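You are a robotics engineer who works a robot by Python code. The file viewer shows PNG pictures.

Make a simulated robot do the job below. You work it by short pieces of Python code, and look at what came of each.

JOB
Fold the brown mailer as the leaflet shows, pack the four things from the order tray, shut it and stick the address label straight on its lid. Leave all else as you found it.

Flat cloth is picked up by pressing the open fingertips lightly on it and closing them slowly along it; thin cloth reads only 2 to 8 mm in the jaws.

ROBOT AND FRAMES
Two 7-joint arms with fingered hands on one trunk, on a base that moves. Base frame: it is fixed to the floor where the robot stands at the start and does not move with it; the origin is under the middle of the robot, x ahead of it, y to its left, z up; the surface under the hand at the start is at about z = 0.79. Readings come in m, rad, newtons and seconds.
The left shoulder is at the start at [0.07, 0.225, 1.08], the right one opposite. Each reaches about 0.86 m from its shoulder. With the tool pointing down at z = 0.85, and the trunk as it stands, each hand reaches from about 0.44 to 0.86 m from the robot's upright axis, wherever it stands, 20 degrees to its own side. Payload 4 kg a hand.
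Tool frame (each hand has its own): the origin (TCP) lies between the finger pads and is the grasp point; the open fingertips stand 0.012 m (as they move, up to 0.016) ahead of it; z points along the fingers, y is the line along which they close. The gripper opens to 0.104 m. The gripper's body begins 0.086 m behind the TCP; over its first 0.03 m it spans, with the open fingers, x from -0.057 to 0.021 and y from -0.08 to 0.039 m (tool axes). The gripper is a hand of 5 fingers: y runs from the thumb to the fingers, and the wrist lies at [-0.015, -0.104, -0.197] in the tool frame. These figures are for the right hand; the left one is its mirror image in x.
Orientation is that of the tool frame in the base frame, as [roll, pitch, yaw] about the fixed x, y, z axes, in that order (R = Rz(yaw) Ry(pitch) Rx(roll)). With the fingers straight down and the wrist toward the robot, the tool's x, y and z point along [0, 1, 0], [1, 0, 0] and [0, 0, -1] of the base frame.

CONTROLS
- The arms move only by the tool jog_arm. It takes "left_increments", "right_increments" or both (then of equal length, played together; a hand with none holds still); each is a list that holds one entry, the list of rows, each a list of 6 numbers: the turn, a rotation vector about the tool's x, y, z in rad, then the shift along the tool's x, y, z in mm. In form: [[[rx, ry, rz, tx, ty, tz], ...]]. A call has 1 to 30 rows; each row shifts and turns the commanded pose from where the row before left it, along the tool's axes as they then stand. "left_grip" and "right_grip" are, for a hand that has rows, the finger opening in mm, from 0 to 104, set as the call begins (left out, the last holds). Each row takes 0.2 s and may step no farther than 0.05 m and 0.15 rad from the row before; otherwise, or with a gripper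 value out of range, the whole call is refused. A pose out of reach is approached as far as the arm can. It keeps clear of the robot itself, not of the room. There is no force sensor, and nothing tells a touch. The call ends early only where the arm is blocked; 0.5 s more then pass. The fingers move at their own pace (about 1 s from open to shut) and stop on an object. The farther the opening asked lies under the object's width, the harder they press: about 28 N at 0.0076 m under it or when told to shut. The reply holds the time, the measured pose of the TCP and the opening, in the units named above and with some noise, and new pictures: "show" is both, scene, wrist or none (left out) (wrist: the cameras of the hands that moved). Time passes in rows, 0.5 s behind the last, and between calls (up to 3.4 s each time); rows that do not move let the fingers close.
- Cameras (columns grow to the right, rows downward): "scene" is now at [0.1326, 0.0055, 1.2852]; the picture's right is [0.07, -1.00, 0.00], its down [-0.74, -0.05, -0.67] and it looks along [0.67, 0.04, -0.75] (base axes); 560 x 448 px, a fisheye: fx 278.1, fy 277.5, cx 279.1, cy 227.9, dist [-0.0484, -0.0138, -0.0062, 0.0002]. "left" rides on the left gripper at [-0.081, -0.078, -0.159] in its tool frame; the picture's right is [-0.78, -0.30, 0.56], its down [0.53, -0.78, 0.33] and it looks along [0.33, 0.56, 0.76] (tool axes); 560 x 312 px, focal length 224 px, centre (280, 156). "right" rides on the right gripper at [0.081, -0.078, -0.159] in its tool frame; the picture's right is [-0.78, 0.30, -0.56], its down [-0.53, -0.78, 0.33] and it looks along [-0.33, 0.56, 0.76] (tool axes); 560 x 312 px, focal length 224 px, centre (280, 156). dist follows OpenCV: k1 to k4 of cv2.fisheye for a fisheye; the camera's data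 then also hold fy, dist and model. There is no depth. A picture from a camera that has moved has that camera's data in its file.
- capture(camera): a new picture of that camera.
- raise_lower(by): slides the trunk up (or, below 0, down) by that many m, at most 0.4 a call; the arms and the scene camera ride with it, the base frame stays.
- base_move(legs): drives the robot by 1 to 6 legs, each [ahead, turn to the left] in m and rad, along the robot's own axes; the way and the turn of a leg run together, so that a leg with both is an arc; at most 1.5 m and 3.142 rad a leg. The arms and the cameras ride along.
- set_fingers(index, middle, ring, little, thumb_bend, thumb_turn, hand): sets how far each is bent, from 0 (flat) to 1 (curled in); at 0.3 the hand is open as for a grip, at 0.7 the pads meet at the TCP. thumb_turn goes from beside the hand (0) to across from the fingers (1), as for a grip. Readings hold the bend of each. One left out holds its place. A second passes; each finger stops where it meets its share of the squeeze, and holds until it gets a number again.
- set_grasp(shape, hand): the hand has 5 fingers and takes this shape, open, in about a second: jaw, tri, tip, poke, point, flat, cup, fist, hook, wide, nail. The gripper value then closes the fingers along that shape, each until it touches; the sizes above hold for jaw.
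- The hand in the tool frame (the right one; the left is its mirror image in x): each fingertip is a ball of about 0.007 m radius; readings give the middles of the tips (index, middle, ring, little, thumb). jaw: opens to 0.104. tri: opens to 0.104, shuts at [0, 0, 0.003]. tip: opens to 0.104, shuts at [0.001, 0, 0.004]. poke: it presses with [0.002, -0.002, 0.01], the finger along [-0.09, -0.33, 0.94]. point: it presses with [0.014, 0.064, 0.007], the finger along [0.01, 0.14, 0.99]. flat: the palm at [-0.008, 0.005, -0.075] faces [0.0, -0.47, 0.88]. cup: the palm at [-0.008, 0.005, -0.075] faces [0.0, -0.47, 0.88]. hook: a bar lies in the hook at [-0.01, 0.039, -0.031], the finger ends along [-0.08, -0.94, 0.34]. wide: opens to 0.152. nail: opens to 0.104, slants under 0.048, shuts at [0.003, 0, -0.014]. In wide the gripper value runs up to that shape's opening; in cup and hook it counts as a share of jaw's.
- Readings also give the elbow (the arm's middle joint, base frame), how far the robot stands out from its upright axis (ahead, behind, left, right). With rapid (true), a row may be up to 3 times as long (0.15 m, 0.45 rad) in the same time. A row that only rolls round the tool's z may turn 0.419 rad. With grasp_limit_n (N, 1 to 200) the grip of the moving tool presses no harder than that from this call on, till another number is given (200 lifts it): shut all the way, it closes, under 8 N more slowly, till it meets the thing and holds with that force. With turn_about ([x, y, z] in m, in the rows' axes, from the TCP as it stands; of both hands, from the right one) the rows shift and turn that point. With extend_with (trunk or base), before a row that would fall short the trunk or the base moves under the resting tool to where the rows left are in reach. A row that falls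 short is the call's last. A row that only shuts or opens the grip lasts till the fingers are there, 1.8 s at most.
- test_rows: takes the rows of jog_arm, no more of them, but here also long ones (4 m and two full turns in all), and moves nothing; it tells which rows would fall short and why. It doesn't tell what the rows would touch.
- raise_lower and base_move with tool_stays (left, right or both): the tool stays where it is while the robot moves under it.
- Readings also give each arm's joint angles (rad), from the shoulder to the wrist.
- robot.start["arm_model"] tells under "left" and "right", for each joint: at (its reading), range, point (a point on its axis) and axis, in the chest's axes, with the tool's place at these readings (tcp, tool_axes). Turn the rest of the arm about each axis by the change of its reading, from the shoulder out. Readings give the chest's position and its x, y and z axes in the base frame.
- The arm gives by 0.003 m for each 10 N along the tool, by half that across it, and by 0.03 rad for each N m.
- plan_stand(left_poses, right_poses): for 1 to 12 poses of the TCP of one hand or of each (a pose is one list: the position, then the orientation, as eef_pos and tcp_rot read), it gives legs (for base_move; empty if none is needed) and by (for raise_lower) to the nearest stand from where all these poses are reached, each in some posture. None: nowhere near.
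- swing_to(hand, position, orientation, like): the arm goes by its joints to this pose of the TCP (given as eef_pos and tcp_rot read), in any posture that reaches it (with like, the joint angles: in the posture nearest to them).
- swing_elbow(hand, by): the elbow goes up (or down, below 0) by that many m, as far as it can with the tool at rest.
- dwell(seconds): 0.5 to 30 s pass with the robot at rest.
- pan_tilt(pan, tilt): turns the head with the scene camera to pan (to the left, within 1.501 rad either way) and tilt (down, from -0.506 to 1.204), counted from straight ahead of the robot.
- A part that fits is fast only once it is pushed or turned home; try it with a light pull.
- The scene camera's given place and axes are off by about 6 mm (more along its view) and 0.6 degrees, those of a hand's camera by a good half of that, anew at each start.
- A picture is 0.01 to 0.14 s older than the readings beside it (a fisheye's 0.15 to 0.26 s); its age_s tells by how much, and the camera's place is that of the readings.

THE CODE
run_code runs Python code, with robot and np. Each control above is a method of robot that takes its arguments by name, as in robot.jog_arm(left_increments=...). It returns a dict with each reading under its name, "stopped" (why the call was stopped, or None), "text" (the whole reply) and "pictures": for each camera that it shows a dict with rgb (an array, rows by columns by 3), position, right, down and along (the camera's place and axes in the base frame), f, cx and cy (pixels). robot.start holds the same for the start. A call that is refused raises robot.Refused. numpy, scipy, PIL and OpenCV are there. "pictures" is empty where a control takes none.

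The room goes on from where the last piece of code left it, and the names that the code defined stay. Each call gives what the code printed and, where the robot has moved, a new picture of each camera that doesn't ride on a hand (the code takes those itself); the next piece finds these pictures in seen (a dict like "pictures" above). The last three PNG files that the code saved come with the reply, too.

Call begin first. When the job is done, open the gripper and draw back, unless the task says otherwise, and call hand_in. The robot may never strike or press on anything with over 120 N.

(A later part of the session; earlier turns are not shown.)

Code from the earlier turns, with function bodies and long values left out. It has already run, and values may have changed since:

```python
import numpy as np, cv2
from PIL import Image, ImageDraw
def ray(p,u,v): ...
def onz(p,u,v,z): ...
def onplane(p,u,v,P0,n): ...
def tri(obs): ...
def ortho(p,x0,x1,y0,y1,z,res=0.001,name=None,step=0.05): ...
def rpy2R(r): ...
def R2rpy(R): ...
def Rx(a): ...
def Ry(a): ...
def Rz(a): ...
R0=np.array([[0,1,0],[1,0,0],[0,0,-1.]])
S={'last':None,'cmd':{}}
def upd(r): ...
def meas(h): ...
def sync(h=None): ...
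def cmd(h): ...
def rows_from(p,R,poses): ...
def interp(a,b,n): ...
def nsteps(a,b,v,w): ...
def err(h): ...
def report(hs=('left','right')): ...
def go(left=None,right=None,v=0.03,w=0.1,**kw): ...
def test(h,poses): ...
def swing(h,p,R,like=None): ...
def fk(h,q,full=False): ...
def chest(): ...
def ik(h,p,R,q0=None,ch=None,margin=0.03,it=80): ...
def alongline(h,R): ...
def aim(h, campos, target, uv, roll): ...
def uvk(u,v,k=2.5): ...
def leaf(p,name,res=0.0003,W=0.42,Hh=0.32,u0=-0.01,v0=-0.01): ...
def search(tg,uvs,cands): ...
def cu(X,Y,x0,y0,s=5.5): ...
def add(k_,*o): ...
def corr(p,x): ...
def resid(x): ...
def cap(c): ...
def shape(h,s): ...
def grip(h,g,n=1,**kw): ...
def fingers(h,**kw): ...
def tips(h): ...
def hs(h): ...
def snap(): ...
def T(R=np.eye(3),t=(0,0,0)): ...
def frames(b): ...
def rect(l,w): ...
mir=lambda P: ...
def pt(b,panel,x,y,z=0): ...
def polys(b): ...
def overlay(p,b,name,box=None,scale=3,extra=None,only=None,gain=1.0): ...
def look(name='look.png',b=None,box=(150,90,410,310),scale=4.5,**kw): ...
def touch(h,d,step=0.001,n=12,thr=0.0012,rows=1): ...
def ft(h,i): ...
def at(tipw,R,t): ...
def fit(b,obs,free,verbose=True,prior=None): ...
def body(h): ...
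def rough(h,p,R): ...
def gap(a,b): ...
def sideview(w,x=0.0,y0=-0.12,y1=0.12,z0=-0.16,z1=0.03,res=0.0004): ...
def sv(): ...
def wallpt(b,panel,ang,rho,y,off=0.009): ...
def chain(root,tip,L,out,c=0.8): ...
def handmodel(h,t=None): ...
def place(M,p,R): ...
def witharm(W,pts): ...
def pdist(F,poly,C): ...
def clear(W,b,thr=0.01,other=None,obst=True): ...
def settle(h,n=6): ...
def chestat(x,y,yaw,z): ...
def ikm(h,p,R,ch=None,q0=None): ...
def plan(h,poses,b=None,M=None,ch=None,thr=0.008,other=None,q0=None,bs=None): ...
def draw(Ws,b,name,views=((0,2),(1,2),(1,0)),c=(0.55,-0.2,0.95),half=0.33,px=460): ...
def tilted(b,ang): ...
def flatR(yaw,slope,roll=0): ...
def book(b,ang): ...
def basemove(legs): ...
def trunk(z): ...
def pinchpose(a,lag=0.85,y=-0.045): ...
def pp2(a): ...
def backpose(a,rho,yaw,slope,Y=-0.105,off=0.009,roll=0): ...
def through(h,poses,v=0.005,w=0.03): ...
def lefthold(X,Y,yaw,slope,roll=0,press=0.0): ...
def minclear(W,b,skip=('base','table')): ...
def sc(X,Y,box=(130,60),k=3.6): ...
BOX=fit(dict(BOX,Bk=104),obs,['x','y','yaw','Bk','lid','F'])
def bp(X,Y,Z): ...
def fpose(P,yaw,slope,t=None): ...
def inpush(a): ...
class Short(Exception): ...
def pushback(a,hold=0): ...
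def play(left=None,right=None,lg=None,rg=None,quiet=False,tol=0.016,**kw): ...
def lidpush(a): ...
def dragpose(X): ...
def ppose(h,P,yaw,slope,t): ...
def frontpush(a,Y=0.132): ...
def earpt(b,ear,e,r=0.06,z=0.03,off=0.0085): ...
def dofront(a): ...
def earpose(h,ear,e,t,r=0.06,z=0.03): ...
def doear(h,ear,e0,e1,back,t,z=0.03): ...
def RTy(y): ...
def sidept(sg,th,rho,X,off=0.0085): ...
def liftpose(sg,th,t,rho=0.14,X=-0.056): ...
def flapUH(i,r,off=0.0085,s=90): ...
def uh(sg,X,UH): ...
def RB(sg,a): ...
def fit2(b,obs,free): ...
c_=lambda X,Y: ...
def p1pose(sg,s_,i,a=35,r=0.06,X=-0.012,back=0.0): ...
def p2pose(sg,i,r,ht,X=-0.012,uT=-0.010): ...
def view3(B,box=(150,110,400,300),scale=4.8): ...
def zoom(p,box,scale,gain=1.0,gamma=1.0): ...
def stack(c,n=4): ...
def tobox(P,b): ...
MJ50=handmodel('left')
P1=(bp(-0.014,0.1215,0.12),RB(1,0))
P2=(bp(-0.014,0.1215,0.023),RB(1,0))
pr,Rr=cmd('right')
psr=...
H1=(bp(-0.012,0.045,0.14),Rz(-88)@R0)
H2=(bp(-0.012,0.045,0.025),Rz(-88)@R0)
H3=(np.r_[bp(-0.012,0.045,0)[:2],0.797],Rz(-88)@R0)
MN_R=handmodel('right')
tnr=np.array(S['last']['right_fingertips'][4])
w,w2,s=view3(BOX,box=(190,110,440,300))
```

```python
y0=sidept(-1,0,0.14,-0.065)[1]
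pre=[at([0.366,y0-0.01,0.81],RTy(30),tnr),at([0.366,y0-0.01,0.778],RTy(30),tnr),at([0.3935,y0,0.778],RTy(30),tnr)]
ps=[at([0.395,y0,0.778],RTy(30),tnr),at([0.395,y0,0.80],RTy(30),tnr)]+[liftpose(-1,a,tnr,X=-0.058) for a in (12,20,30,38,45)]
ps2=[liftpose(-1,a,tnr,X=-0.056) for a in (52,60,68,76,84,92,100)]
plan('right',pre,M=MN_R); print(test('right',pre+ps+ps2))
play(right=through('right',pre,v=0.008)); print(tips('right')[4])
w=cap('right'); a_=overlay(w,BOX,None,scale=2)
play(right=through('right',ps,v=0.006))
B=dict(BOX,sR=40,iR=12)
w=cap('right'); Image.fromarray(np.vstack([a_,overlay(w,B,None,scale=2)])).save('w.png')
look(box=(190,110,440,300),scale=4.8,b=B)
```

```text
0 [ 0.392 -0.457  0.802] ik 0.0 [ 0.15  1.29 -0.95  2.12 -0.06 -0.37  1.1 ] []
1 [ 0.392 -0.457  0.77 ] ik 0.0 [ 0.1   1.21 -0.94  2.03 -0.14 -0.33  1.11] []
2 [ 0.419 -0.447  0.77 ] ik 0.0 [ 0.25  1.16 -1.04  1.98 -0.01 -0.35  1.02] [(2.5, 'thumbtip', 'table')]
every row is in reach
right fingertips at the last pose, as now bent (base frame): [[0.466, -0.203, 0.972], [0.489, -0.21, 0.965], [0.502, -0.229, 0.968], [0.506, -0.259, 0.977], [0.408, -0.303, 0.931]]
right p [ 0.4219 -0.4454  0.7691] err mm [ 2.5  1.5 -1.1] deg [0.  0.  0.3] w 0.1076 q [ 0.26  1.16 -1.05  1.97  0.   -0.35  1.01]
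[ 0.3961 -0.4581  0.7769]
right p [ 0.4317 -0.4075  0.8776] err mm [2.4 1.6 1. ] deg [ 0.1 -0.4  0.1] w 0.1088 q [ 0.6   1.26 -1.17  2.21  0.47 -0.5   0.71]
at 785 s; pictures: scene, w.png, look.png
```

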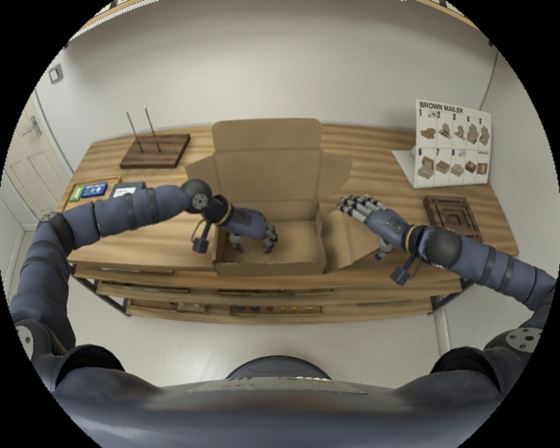

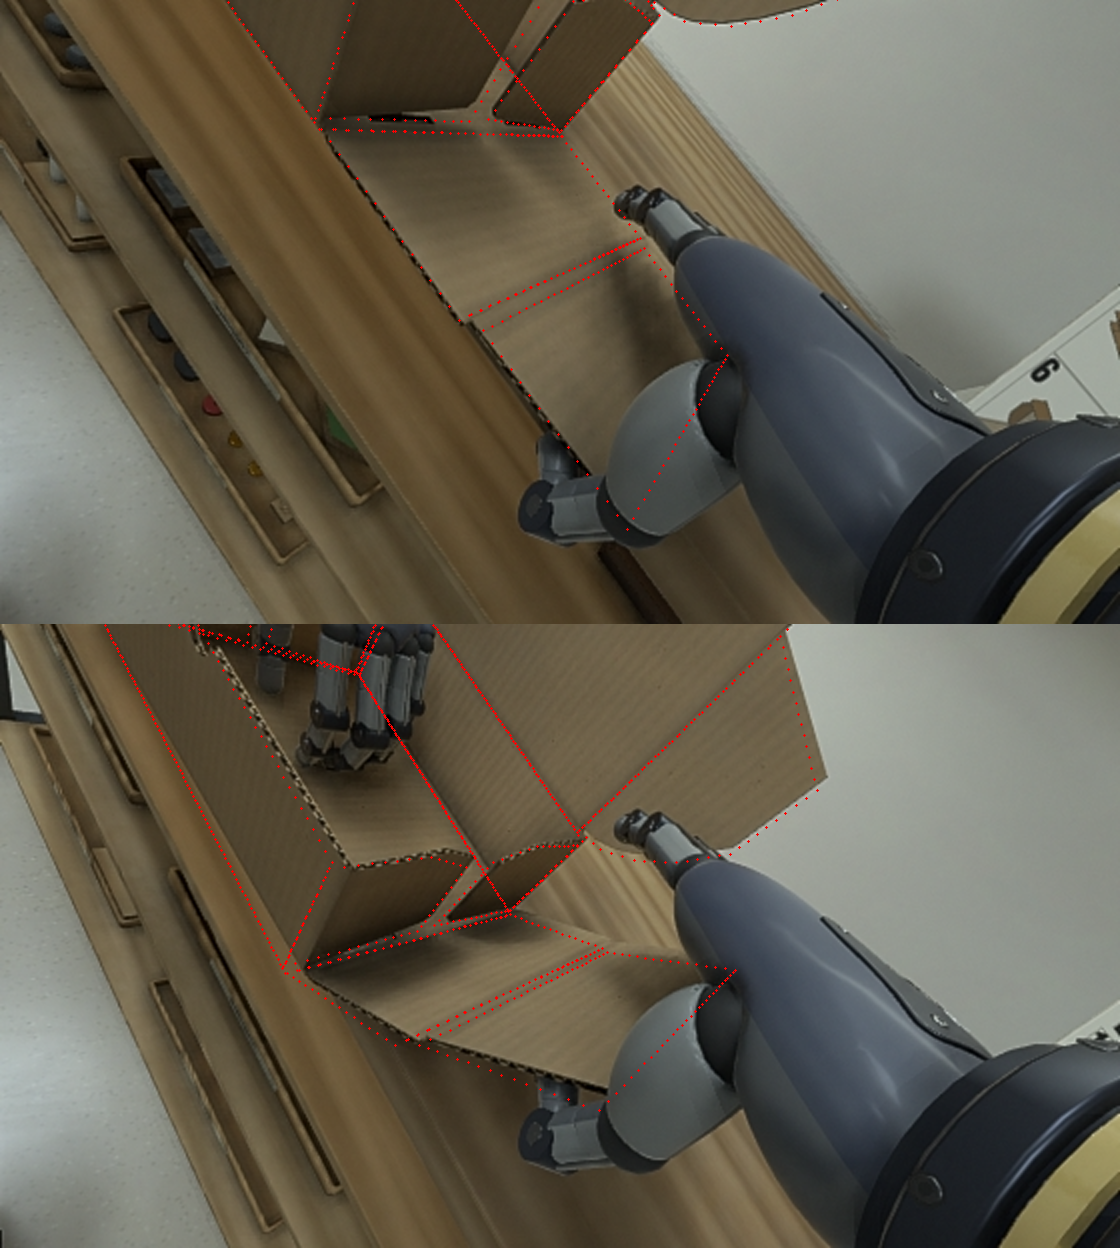

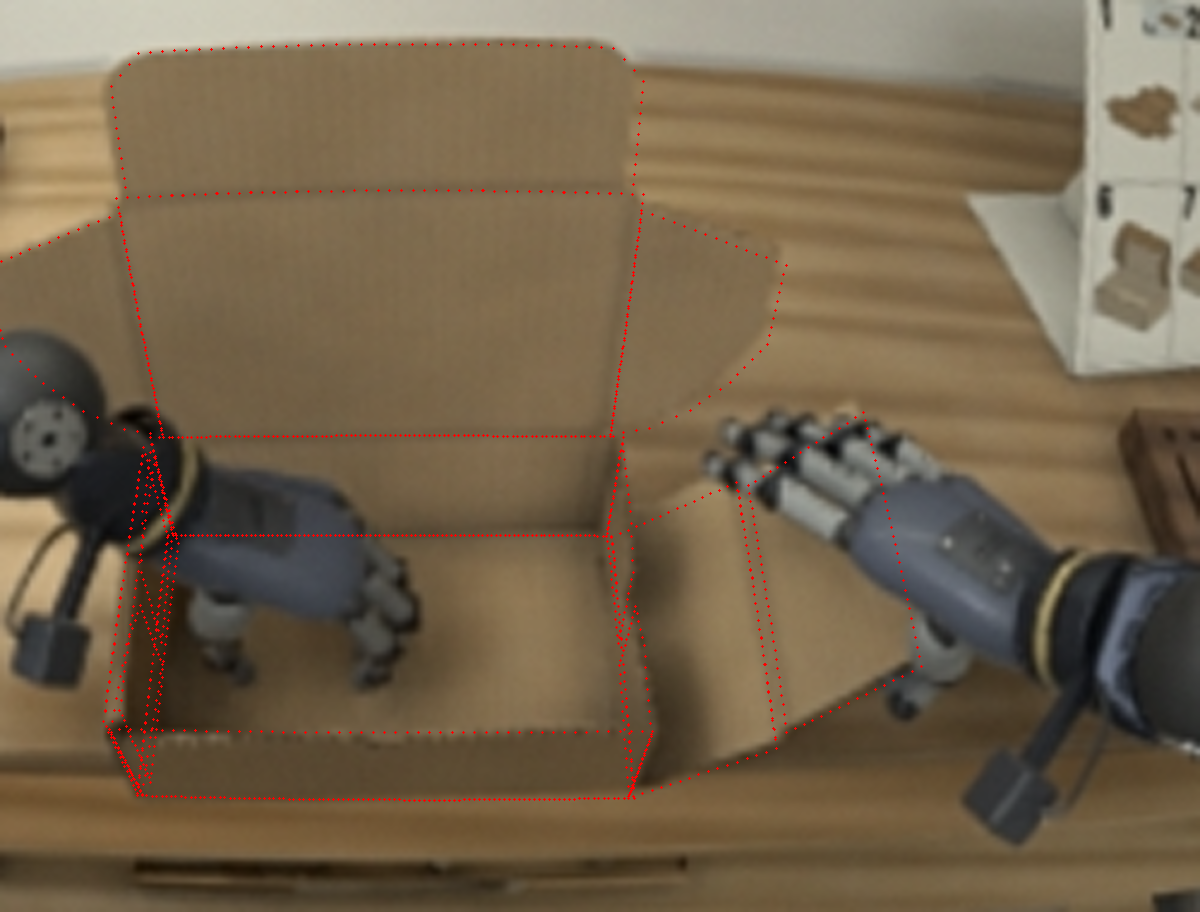

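```python
BOX.update(yaw=1.2,x=0.464)
ps2=[liftpose(-1,a,tnr,X=-0.056) for a in (52,60,68,76,84,92,100)]
ps3=[at(uh(-1,-0.056,flapUH(i,0.056)),RTy(55),tnr) for i in (30,40,50,60,68)]
play(right=through('right',ps2+ps3,v=0.005))
a_=overlay(cap('left'),dict(BOX,sR=90,iR=68),None,scale=2)
ps=ps3[::-1][1:]+[liftpose(-1,a,tnr,X=-0.056) for a in (95,85,75,65)]
p_,R_=liftpose(-1,55,tnr,X=-0.056)
ps+=[(p_+[0,0,0.015],R_),(p_+[0,-0.02,0.035],R_),(p_+[0,-0.08,0.035],R_),(np.array([0.435,-0.51,0.92]),RB(-1,25))]
print(test('right',ps))
play(right=through('right',ps,v=0.009,w=0.06))
shape('right','jaw'); grip('right',104,2); hs('right'); MJ_R=handmodel('right')
B=dict(BOX,sR=55,iR=24)
s=cap('scene'); Image.fromarray(np.vstack([a_,overlay(cap('left'),B,None,scale=2)])).save('w.png')
overlay(s,B,'look.png',(190,110,440,300),4.8); report()
```

```text
right p [ 0.4292 -0.2446  0.9024] err mm [1.5 1.  1.1] deg [-0.2 -0.  -0.1] w 0.1079 q [ 0.86  0.83 -1.3   2.15  0.68 -0.74  0.44]
every row is in reach
right fingertips at the last pose, as now bent (base frame): [[0.423, -0.433, 0.984], [0.446, -0.421, 0.984], [0.467, -0.431, 0.984], [0.488, -0.455, 0.987], [0.436, -0.54, 0.923]]
right p [ 0.4354 -0.509   0.9223] err mm [0.4 1.  2.3] deg [0.1 0.2 0.1] w 0.1075 q [ 0.86  1.22 -1.15  1.49  2.49 -1.25 -1.71]
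jaw 0.1015 [0.3, 0.3, 0.3, 0.3, 0.29, 0.97] 
   [[0.0065, 0.0595, 0.0019], [-0.0095, 0.0586, 0.0039], [-0.0278, 0.0604, 0.001], [-0.0439, 0.0573, -0.0179], [0.0002, -0.0599, 0.0018]]
left p [ 0.4498 -0.1482  0.8034] err mm [-1.2 -1.7  6.4] deg [-0.  -0.3  0.1] w 0.0456 q [ 1.1   0.67 -1.62  1.66  1.59 -0.73 -0.72]
right p [ 0.4352 -0.5088  0.9223] err mm [0.2 1.2 2.3] deg [0.  0.  0.1] w 0.1015 q [ 0.86  1.22 -1.15  1.49  2.49 -1.25 -1.71]
at 807 s; pictures: scene, w.png, look.png
```

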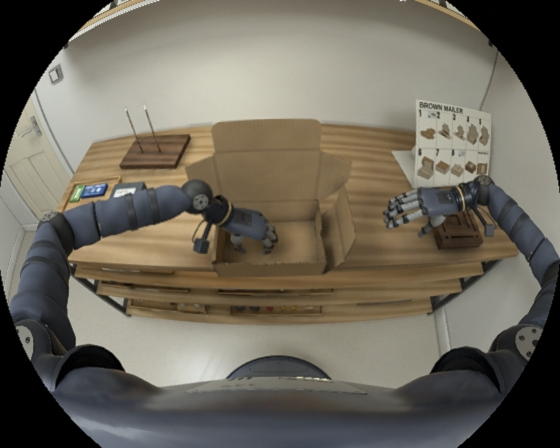

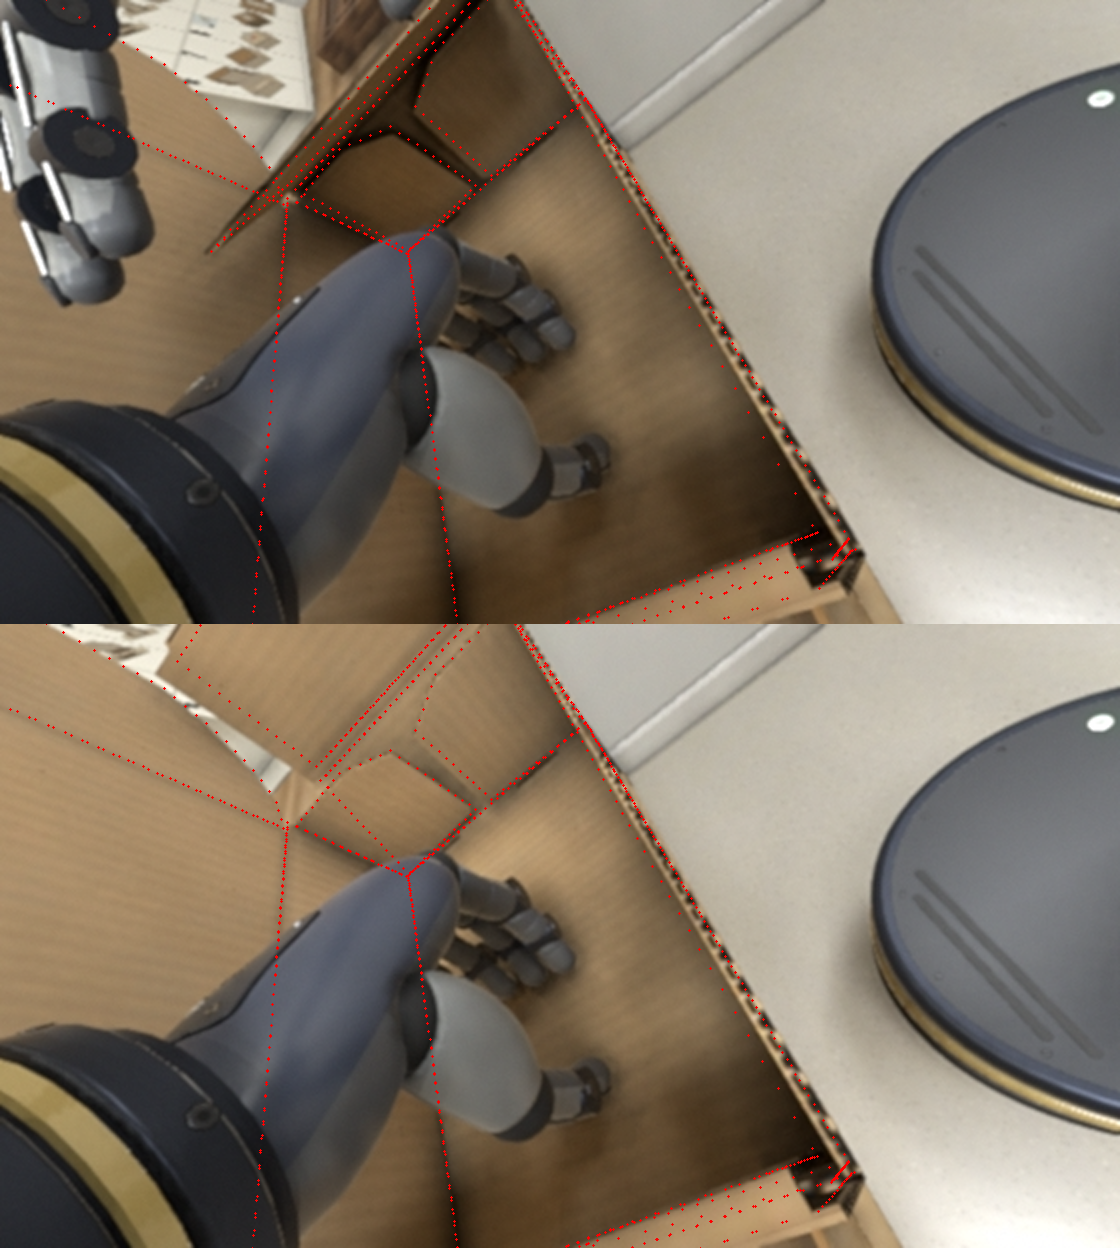

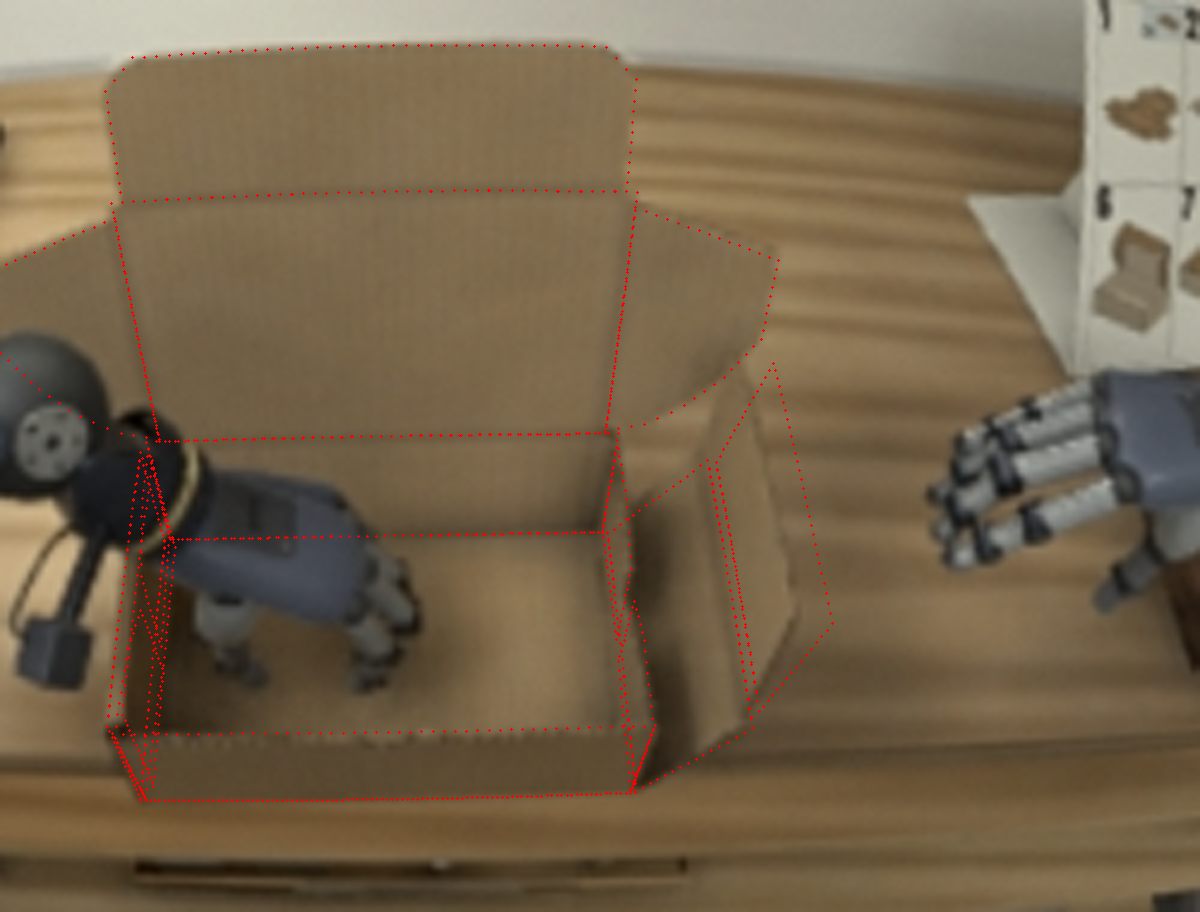

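```python
BOX.update(sR=57,iR=32)
ST1=[(57,32),(66,38),(75,44),(85,50),(90,58),(90,68),(90,80),(90,92)]
ps=[p1pose(-1,57,32,back=0.03)]+[p1pose(-1,*k) for k in ST1]
ST2=[(97,.06,.035),(111,.06,.034),(125,.06,.032),(140,.06,.029),(154,.061,.026),(166,.062,.023),(180,.063,.021)]
plan('right',ps[:2],M=MJ_R); print(test('right',ps+[p2pose(-1,*k)[0] for k in ST2]))
play(right=through('right',ps[:1],v=0.015,w=0.06),quiet=True)
play(right=through('right',ps[1:],v=0.005))
a_=overlay(cap('left'),dict(BOX,sR=90,iR=92),None,scale=2)
def bendof(g): return round(0.3+(0.0595-(g/2+7.5)/1000)/0.131,3)
def rollstep(h,sg,k):
    P,g,a=p2pose(sg,*k); play(**{h:through(h,[P],v=0.004,w=0.04)},quiet=True); b_=bendof(g)
    fingers(h,index=b_,middle=b_,ring=b_,little=b_,thumb_bend=b_); settle(h)
    print(k,round(g),b_,S['last'][h+'_bend'],[np.round(tobox(t_,BOX),4).tolist() for t_ in tips(h)[[1,4]]])
for k in ST2[:5]: rollstep('right',-1,k)
B=dict(BOX,sR=90,iR=154)
Image.fromarray(np.vstack([a_,overlay(cap('left'),B,None,scale=2)])).save('w.png'); overlay(cap('scene'),B,'look.png',(190,110,440,300),4.8); report()
```

```text
0 [ 0.458 -0.457  0.896] ik 0.0 [ 0.79  1.06 -1.14  1.36  2.61 -1.24 -1.82] []
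1 [ 0.457 -0.427  0.896] ik 0.0 [ 0.8   1.04 -1.15  1.42  2.59 -1.16 -1.78] []
every row is in reach
right fingertips at the last pose, as now bent (base frame): [[0.449, -0.257, 0.811], [0.465, -0.257, 0.809], [0.483, -0.255, 0.812], [0.498, -0.257, 0.832], [0.457, -0.376, 0.816]]
right p [ 0.4548 -0.3025  0.8541] err mm [0.4 2.4 0. ] deg [ 0.2 -0.1  0.3] w 0.1013 q [ 0.77  0.82 -1.21  1.49  2.45 -0.9  -1.7 ]
(97, 0.06, 0.035) 78 0.399 [0.39, 0.44, 0.38, 0.39, 0.42, 0.99] [[0.0007, -0.063, 0.0876], [-0.0106, -0.1375, 0.0369]]
(111, 0.06, 0.034) 70 0.431 [0.43, 0.43, 0.43, 0.43, 0.42, 0.99] [[-0.0001, -0.0596, 0.0741], [-0.0121, -0.1369, 0.0344]]
(125, 0.06, 0.032) 60 0.467 [0.46, 0.49, 0.46, 0.46, 0.45, 0.99] [[0.0015, -0.0689, 0.0587], [-0.0113, -0.1391, 0.0316]]
(140, 0.06, 0.029) 49 0.511 [0.51, 0.51, 0.51, 0.51, 0.5, 1.0] [[0.0005, -0.074, 0.0466], [-0.0112, -0.1378, 0.0315]]
(154, 0.061, 0.026) 37 0.557 [0.57, 0.55, 0.55, 0.55, 0.54, 1.0] [[0.002, -0.084, 0.0348], [-0.0099, -0.1388, 0.0282]]
left p [ 0.4498 -0.148   0.8034] err mm [-1.2 -1.5  6.4] deg [-0.  -0.3  0.1] w 0.0457 q [ 1.11  0.67 -1.62  1.66  1.59 -0.74 -0.72]
right p [ 0.4567 -0.3029  0.8263] err mm [2.3 1.7 2.1] deg [-0.2 -0.2 -0.3] w 0.0373 q [ 1.1   0.78 -1.58  1.64  1.92 -0.73 -1.09]
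at 841 s; pictures: scene, w.png, look.png
```

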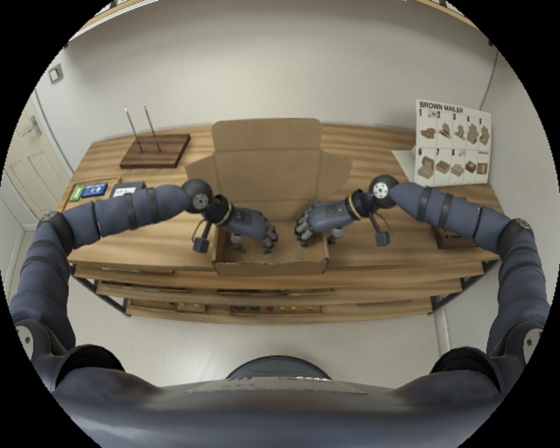

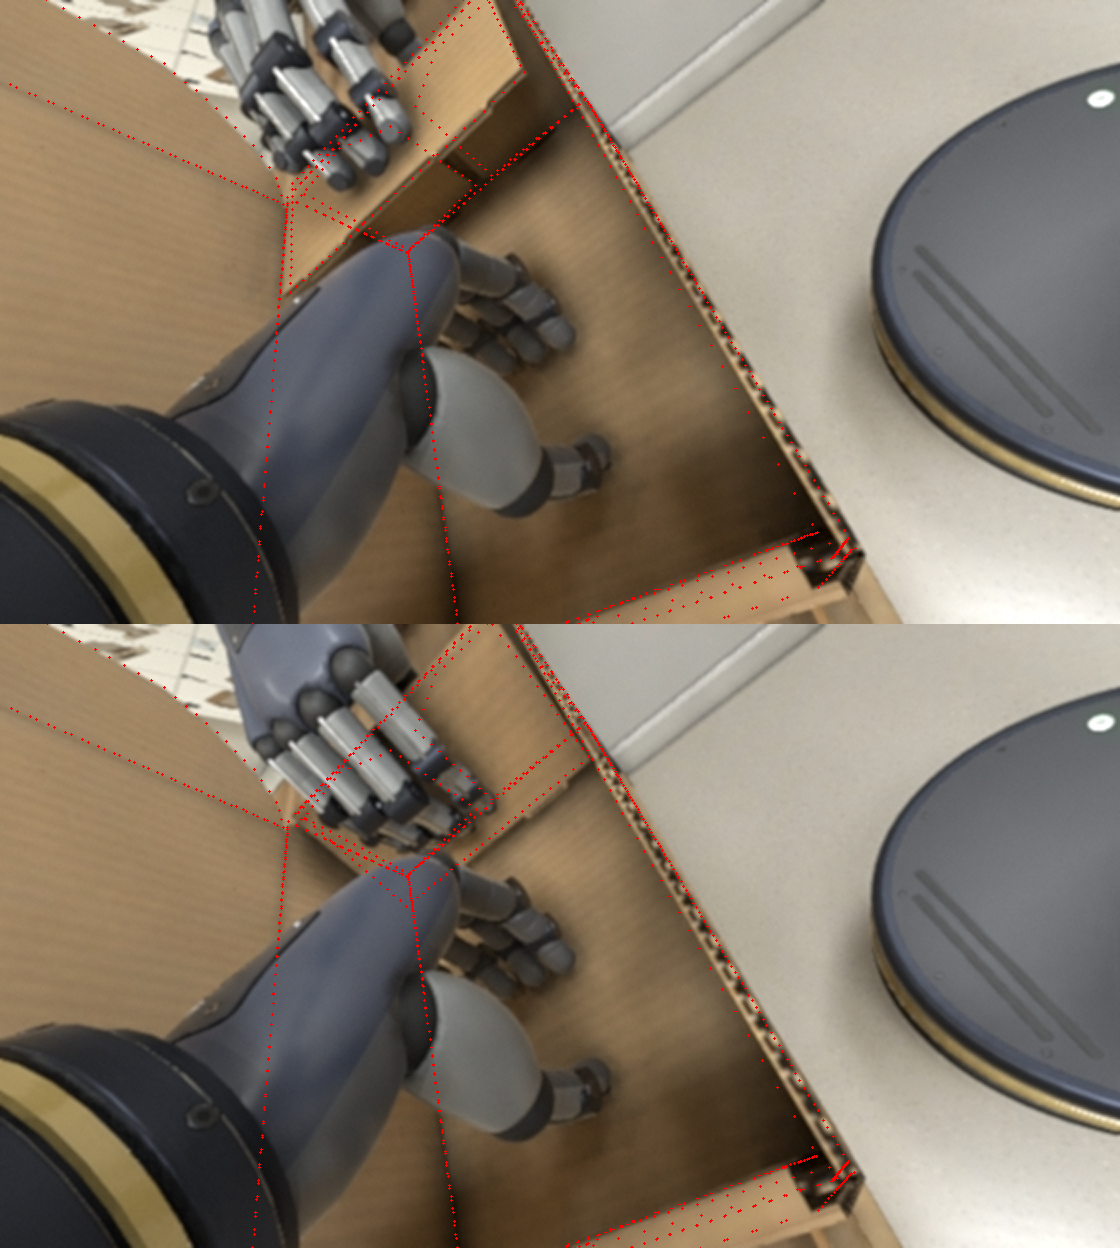

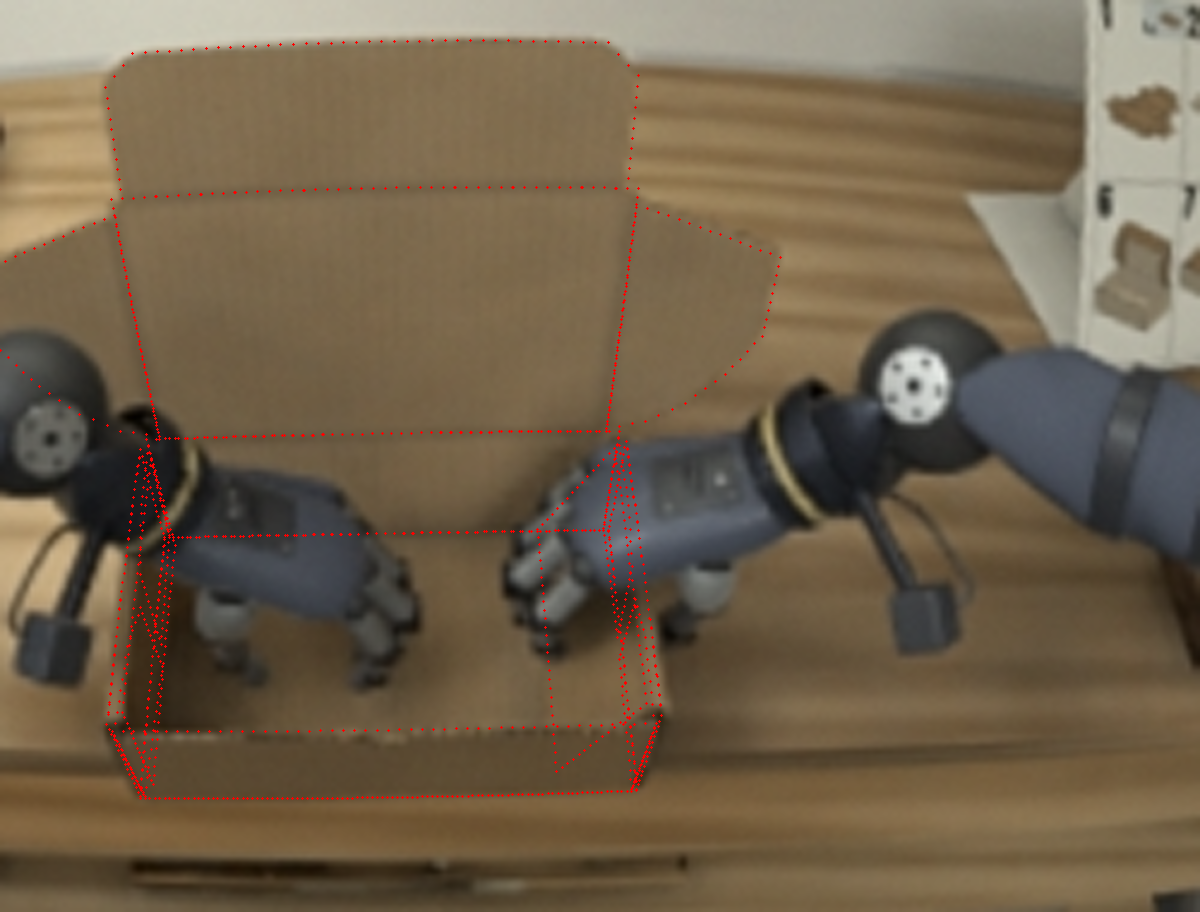

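```python
rollstep('right',-1,ST2[5])
P2=(bp(-0.014,-0.1215,0.022),RB(-1,0))
play(right=through('right',[P2],v=0.003,w=0.03))
grip('right',0,1); upd(robot.dwell(seconds=1.0)); hs('right'); print([np.round(tobox(t_,BOX),4).tolist() for t_ in tips('right')]); report()
w=stack('left',2); s=cap('scene')
Image.fromarray(zoom(w,(130,0,310,135),6.5,1.1,0.9)).save('z1.png')
overlay(s,dict(BOX,sR=90,iR=180),'look.png',(200,180,350,290),8)
```

```text
(166, 0.062, 0.023) 25 0.6 [0.6, 0.6, 0.6, 0.6, 0.59, 1.0] [[0.0004, -0.0947, 0.025], [-0.0128, -0.1352, 0.0229]]
right p [ 0.4553 -0.3083  0.8181] err mm [2.8 5.  4.6] deg [ 0.2 -0.2  0. ] w 0.0263 q [ 1.19  0.74 -1.69  1.66  1.78 -0.74 -0.92]
jaw 0.0157 [0.69, 0.67, 0.67, 0.68, 0.64, 1.0] 
   [[0.0062, 0.0118, 0.002], [-0.0119, 0.0114, 0.0028], [-0.0275, 0.0132, -0.0008], [-0.0427, 0.0118, -0.0133], [0.0, -0.01, 0.0007]]
[[-0.0176, -0.1109, 0.0209], [0.0005, -0.1113, 0.0201], [0.0161, -0.1095, 0.0237], [0.0313, -0.1108, 0.0362], [-0.0114, -0.1327, 0.0224]]
left p [ 0.4502 -0.1488  0.8049] err mm [-0.8 -2.3  7.9] deg [-0.  -0.3  0.1] w 0.046 q [ 1.1   0.67 -1.62  1.66  1.59 -0.74 -0.72]
right p [ 0.4552 -0.3144  0.8145] err mm [ 2.7 -1.1  1. ] deg [-0.4  0.   0. ] w 0.0157 q [ 1.19  0.75 -1.7   1.65  1.78 -0.75 -0.92]
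at 847 s; pictures: scene, z1.png, look.png
```

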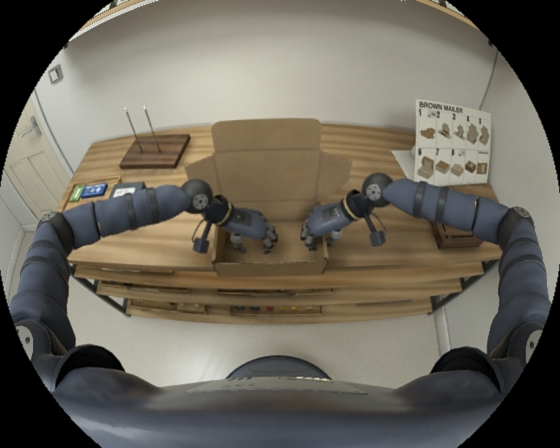

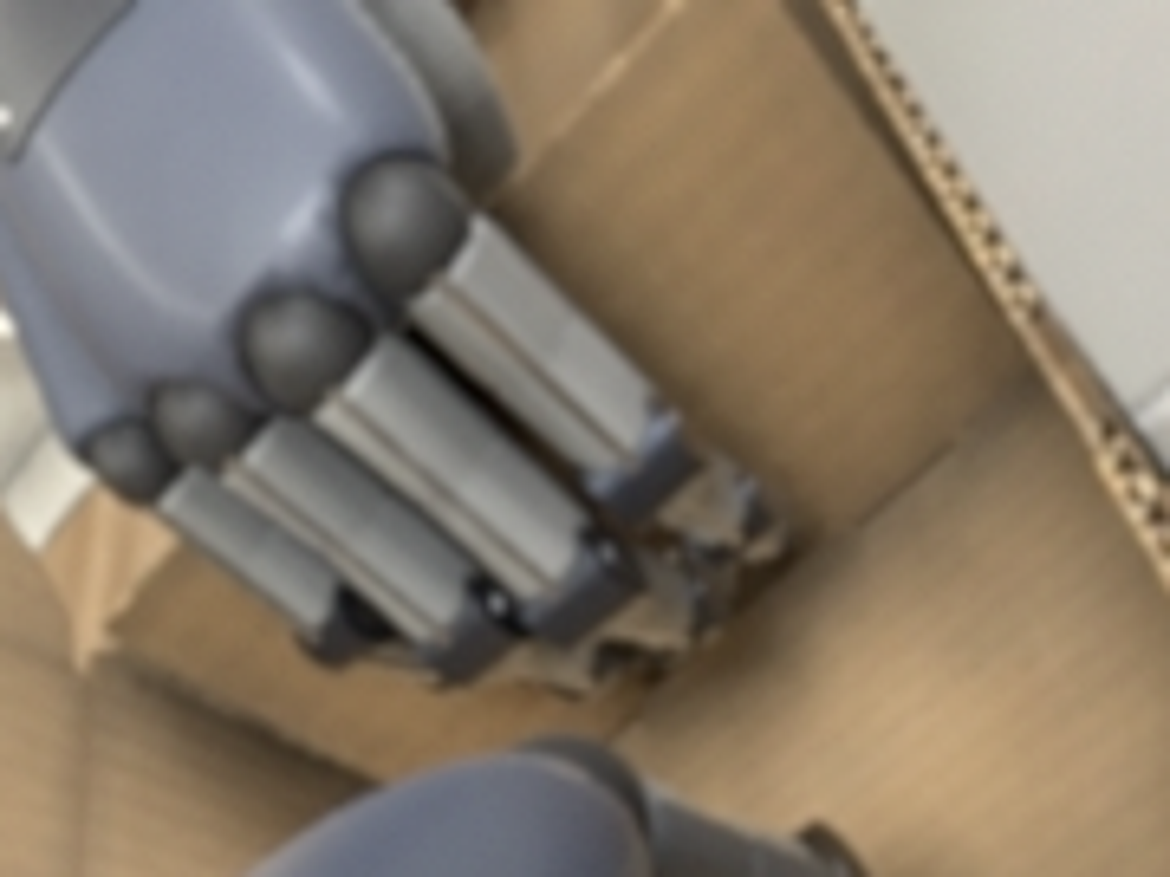

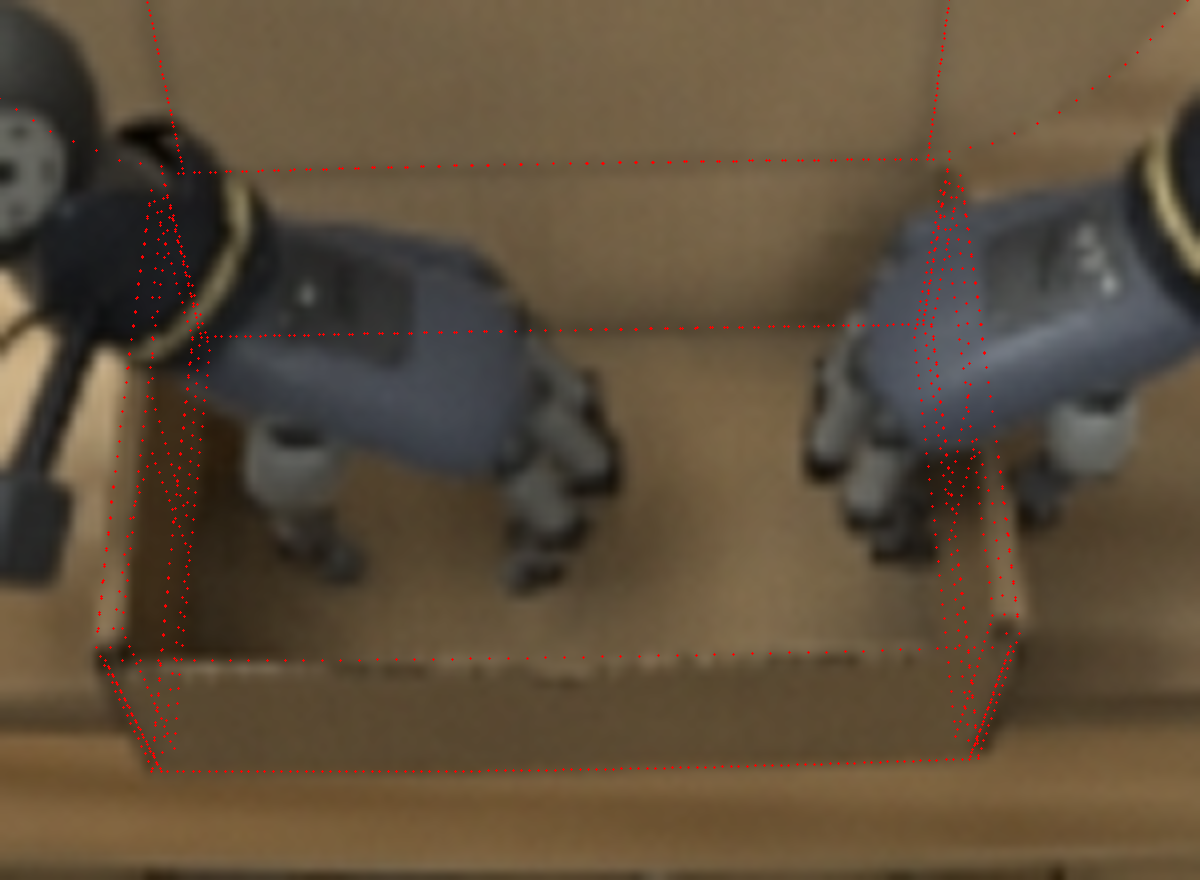

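```python
grip('right',46,1,grasp_limit_n=200)
a_=zoom(stack('left',2),(130,0,310,100),6.5,1.1,0.9)
P2=(bp(-0.017,-0.1215,0.021),RB(-1,0)); play(right=through('right',[P2],v=0.003,w=0.03))
grip('right',0,1); upd(robot.dwell(seconds=1.0)); hs('right'); print([np.round(tobox(t_,BOX),4).tolist() for t_ in tips('right')]); report()
w=stack('left',2); s=cap('scene')
Image.fromarray(np.vstack([a_,zoom(w,(130,0,310,135),6.5,1.1,0.9)])).save('z1.png')
```

```text
right p [ 0.4508 -0.312   0.8127] err mm [1.3 1.3 0.2] deg [-0.3 -0.1 -0.1] w 0.0458 q [ 1.19  0.75 -1.7   1.66  1.76 -0.74 -0.91]
jaw 0.0038 [0.7, 0.7, 0.7, 0.71, 0.66, 1.0] 
   [[0.0024, 0.006, 0.0023], [-0.0107, 0.0065, 0.0027], [-0.0275, 0.0071, 0.0008], [-0.0436, 0.0062, -0.0118], [-0.0012, -0.0119, 0.0032]]
[[-0.019, -0.1146, 0.0176], [-0.0059, -0.1141, 0.0171], [0.0109, -0.1134, 0.0189], [0.0271, -0.1141, 0.0315], [-0.0153, -0.1325, 0.0168]]
left p [ 0.4495 -0.1485  0.8051] err mm [-1.5 -2.   8.1] deg [-0.  -0.3  0.1] w 0.0465 q [ 1.11  0.67 -1.62  1.66  1.59 -0.74 -0.72]
right p [ 0.45   -0.3124  0.8114] err mm [ 0.5  0.9 -1.1] deg [-0.5  0.2  0.3] w 0.0038 q [ 1.19  0.74 -1.7   1.66  1.77 -0.74 -0.92]
at 852 s; pictures: scene, z1.png
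```

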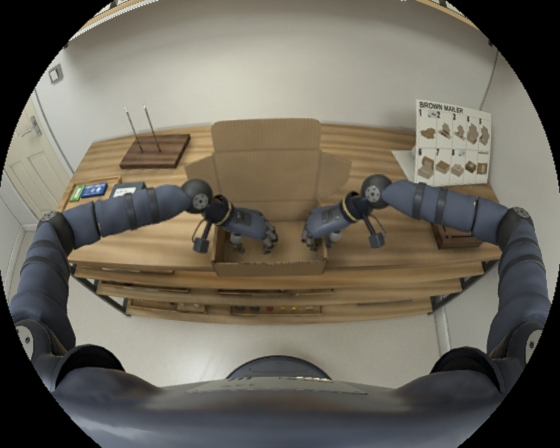

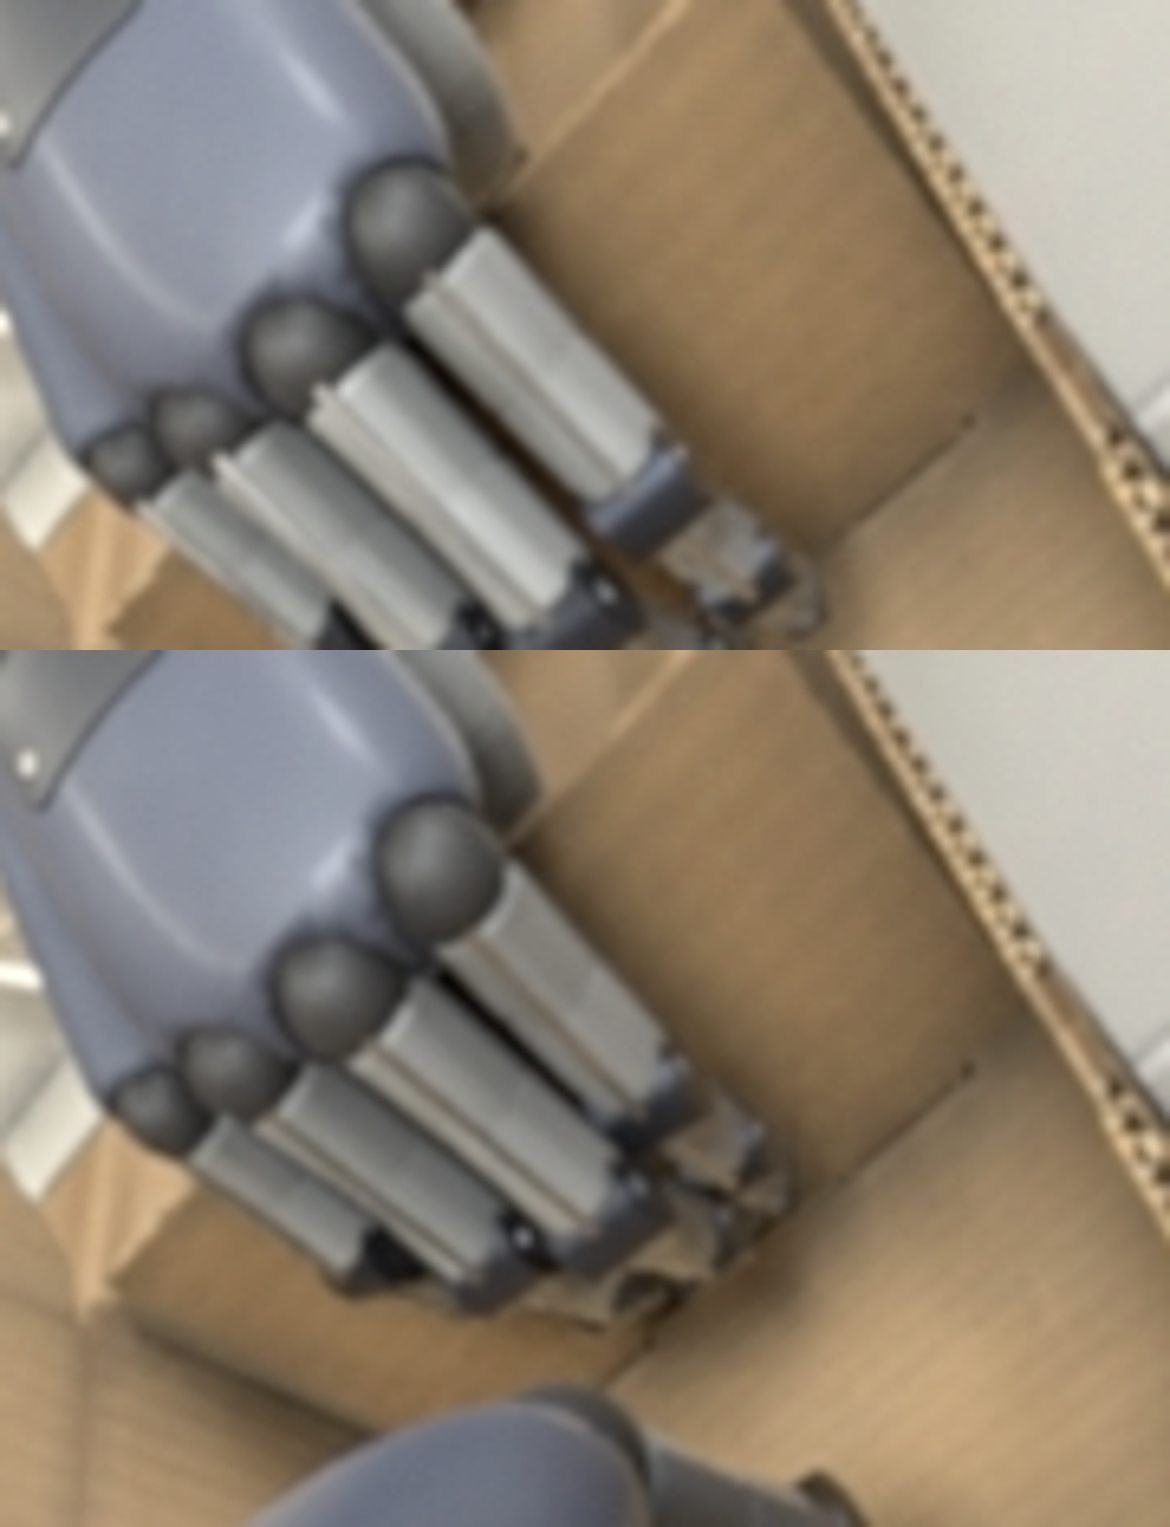

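```python
BOX.update(sR=90,iR=180)
pl,Rl=cmd('left'); go(left=(pl+[0,0,0.13],Rl),v=0.012)
go(left=(pl+[-0.02,0.13,0.16],Rl),v=0.02)
pr,Rr=cmd('right'); go(right=(pr+[0.042,0,0.001],Rr),v=0.005)
grip('right',46,1)
pr,Rr=cmd('right'); go(right=(pr+[0,0,0.11],Rr),v=0.012)
go(right=(pr+[-0.04,-0.07,0.15],Rr),v=0.02)
BOX.update(x=BOX['x']+0.042,F=89,Bk=88)
w,w2,s=view3(BOX,box=(170,110,380,290),scale=5.5)
```

```text
left p [ 0.4489 -0.1452  0.9286] err mm [-2.1  1.3  1.6] deg [ 0.1 -0.2  0.1] w 0.0493 q [ 1.33  0.76 -1.55  1.86  1.68 -0.9  -0.55]
left p [ 0.4292 -0.0153  0.9588] err mm [-1.8  1.2  1.8] deg [-0.1 -0.2 -0.1] w 0.0494 q [ 1.31  1.12 -1.46  1.95  1.9  -1.03 -0.86]
right p [ 0.4926 -0.3109  0.8146] err mm [1.1 2.4 1.1] deg [-0.3 -0.1 -0.1] w 0.0032 q [ 1.18  0.67 -1.64  1.49  1.85 -0.82 -1.02]
right p [ 0.4922 -0.3115  0.9232] err mm [ 0.7  1.8 -0.3] deg [-0.3  0.2 -0.1] w 0.0461 q [ 1.37  0.75 -1.6   1.66  1.88 -0.95 -0.85]
right p [ 0.453  -0.3814  0.9631] err mm [ 1.5  1.9 -0.4] deg [-0.2  0.1 -0.1] w 0.0462 q [ 1.42  1.   -1.56  1.85  1.95 -1.03 -0.9 ]
at 865 s; pictures: scene, w.png, look.png
```

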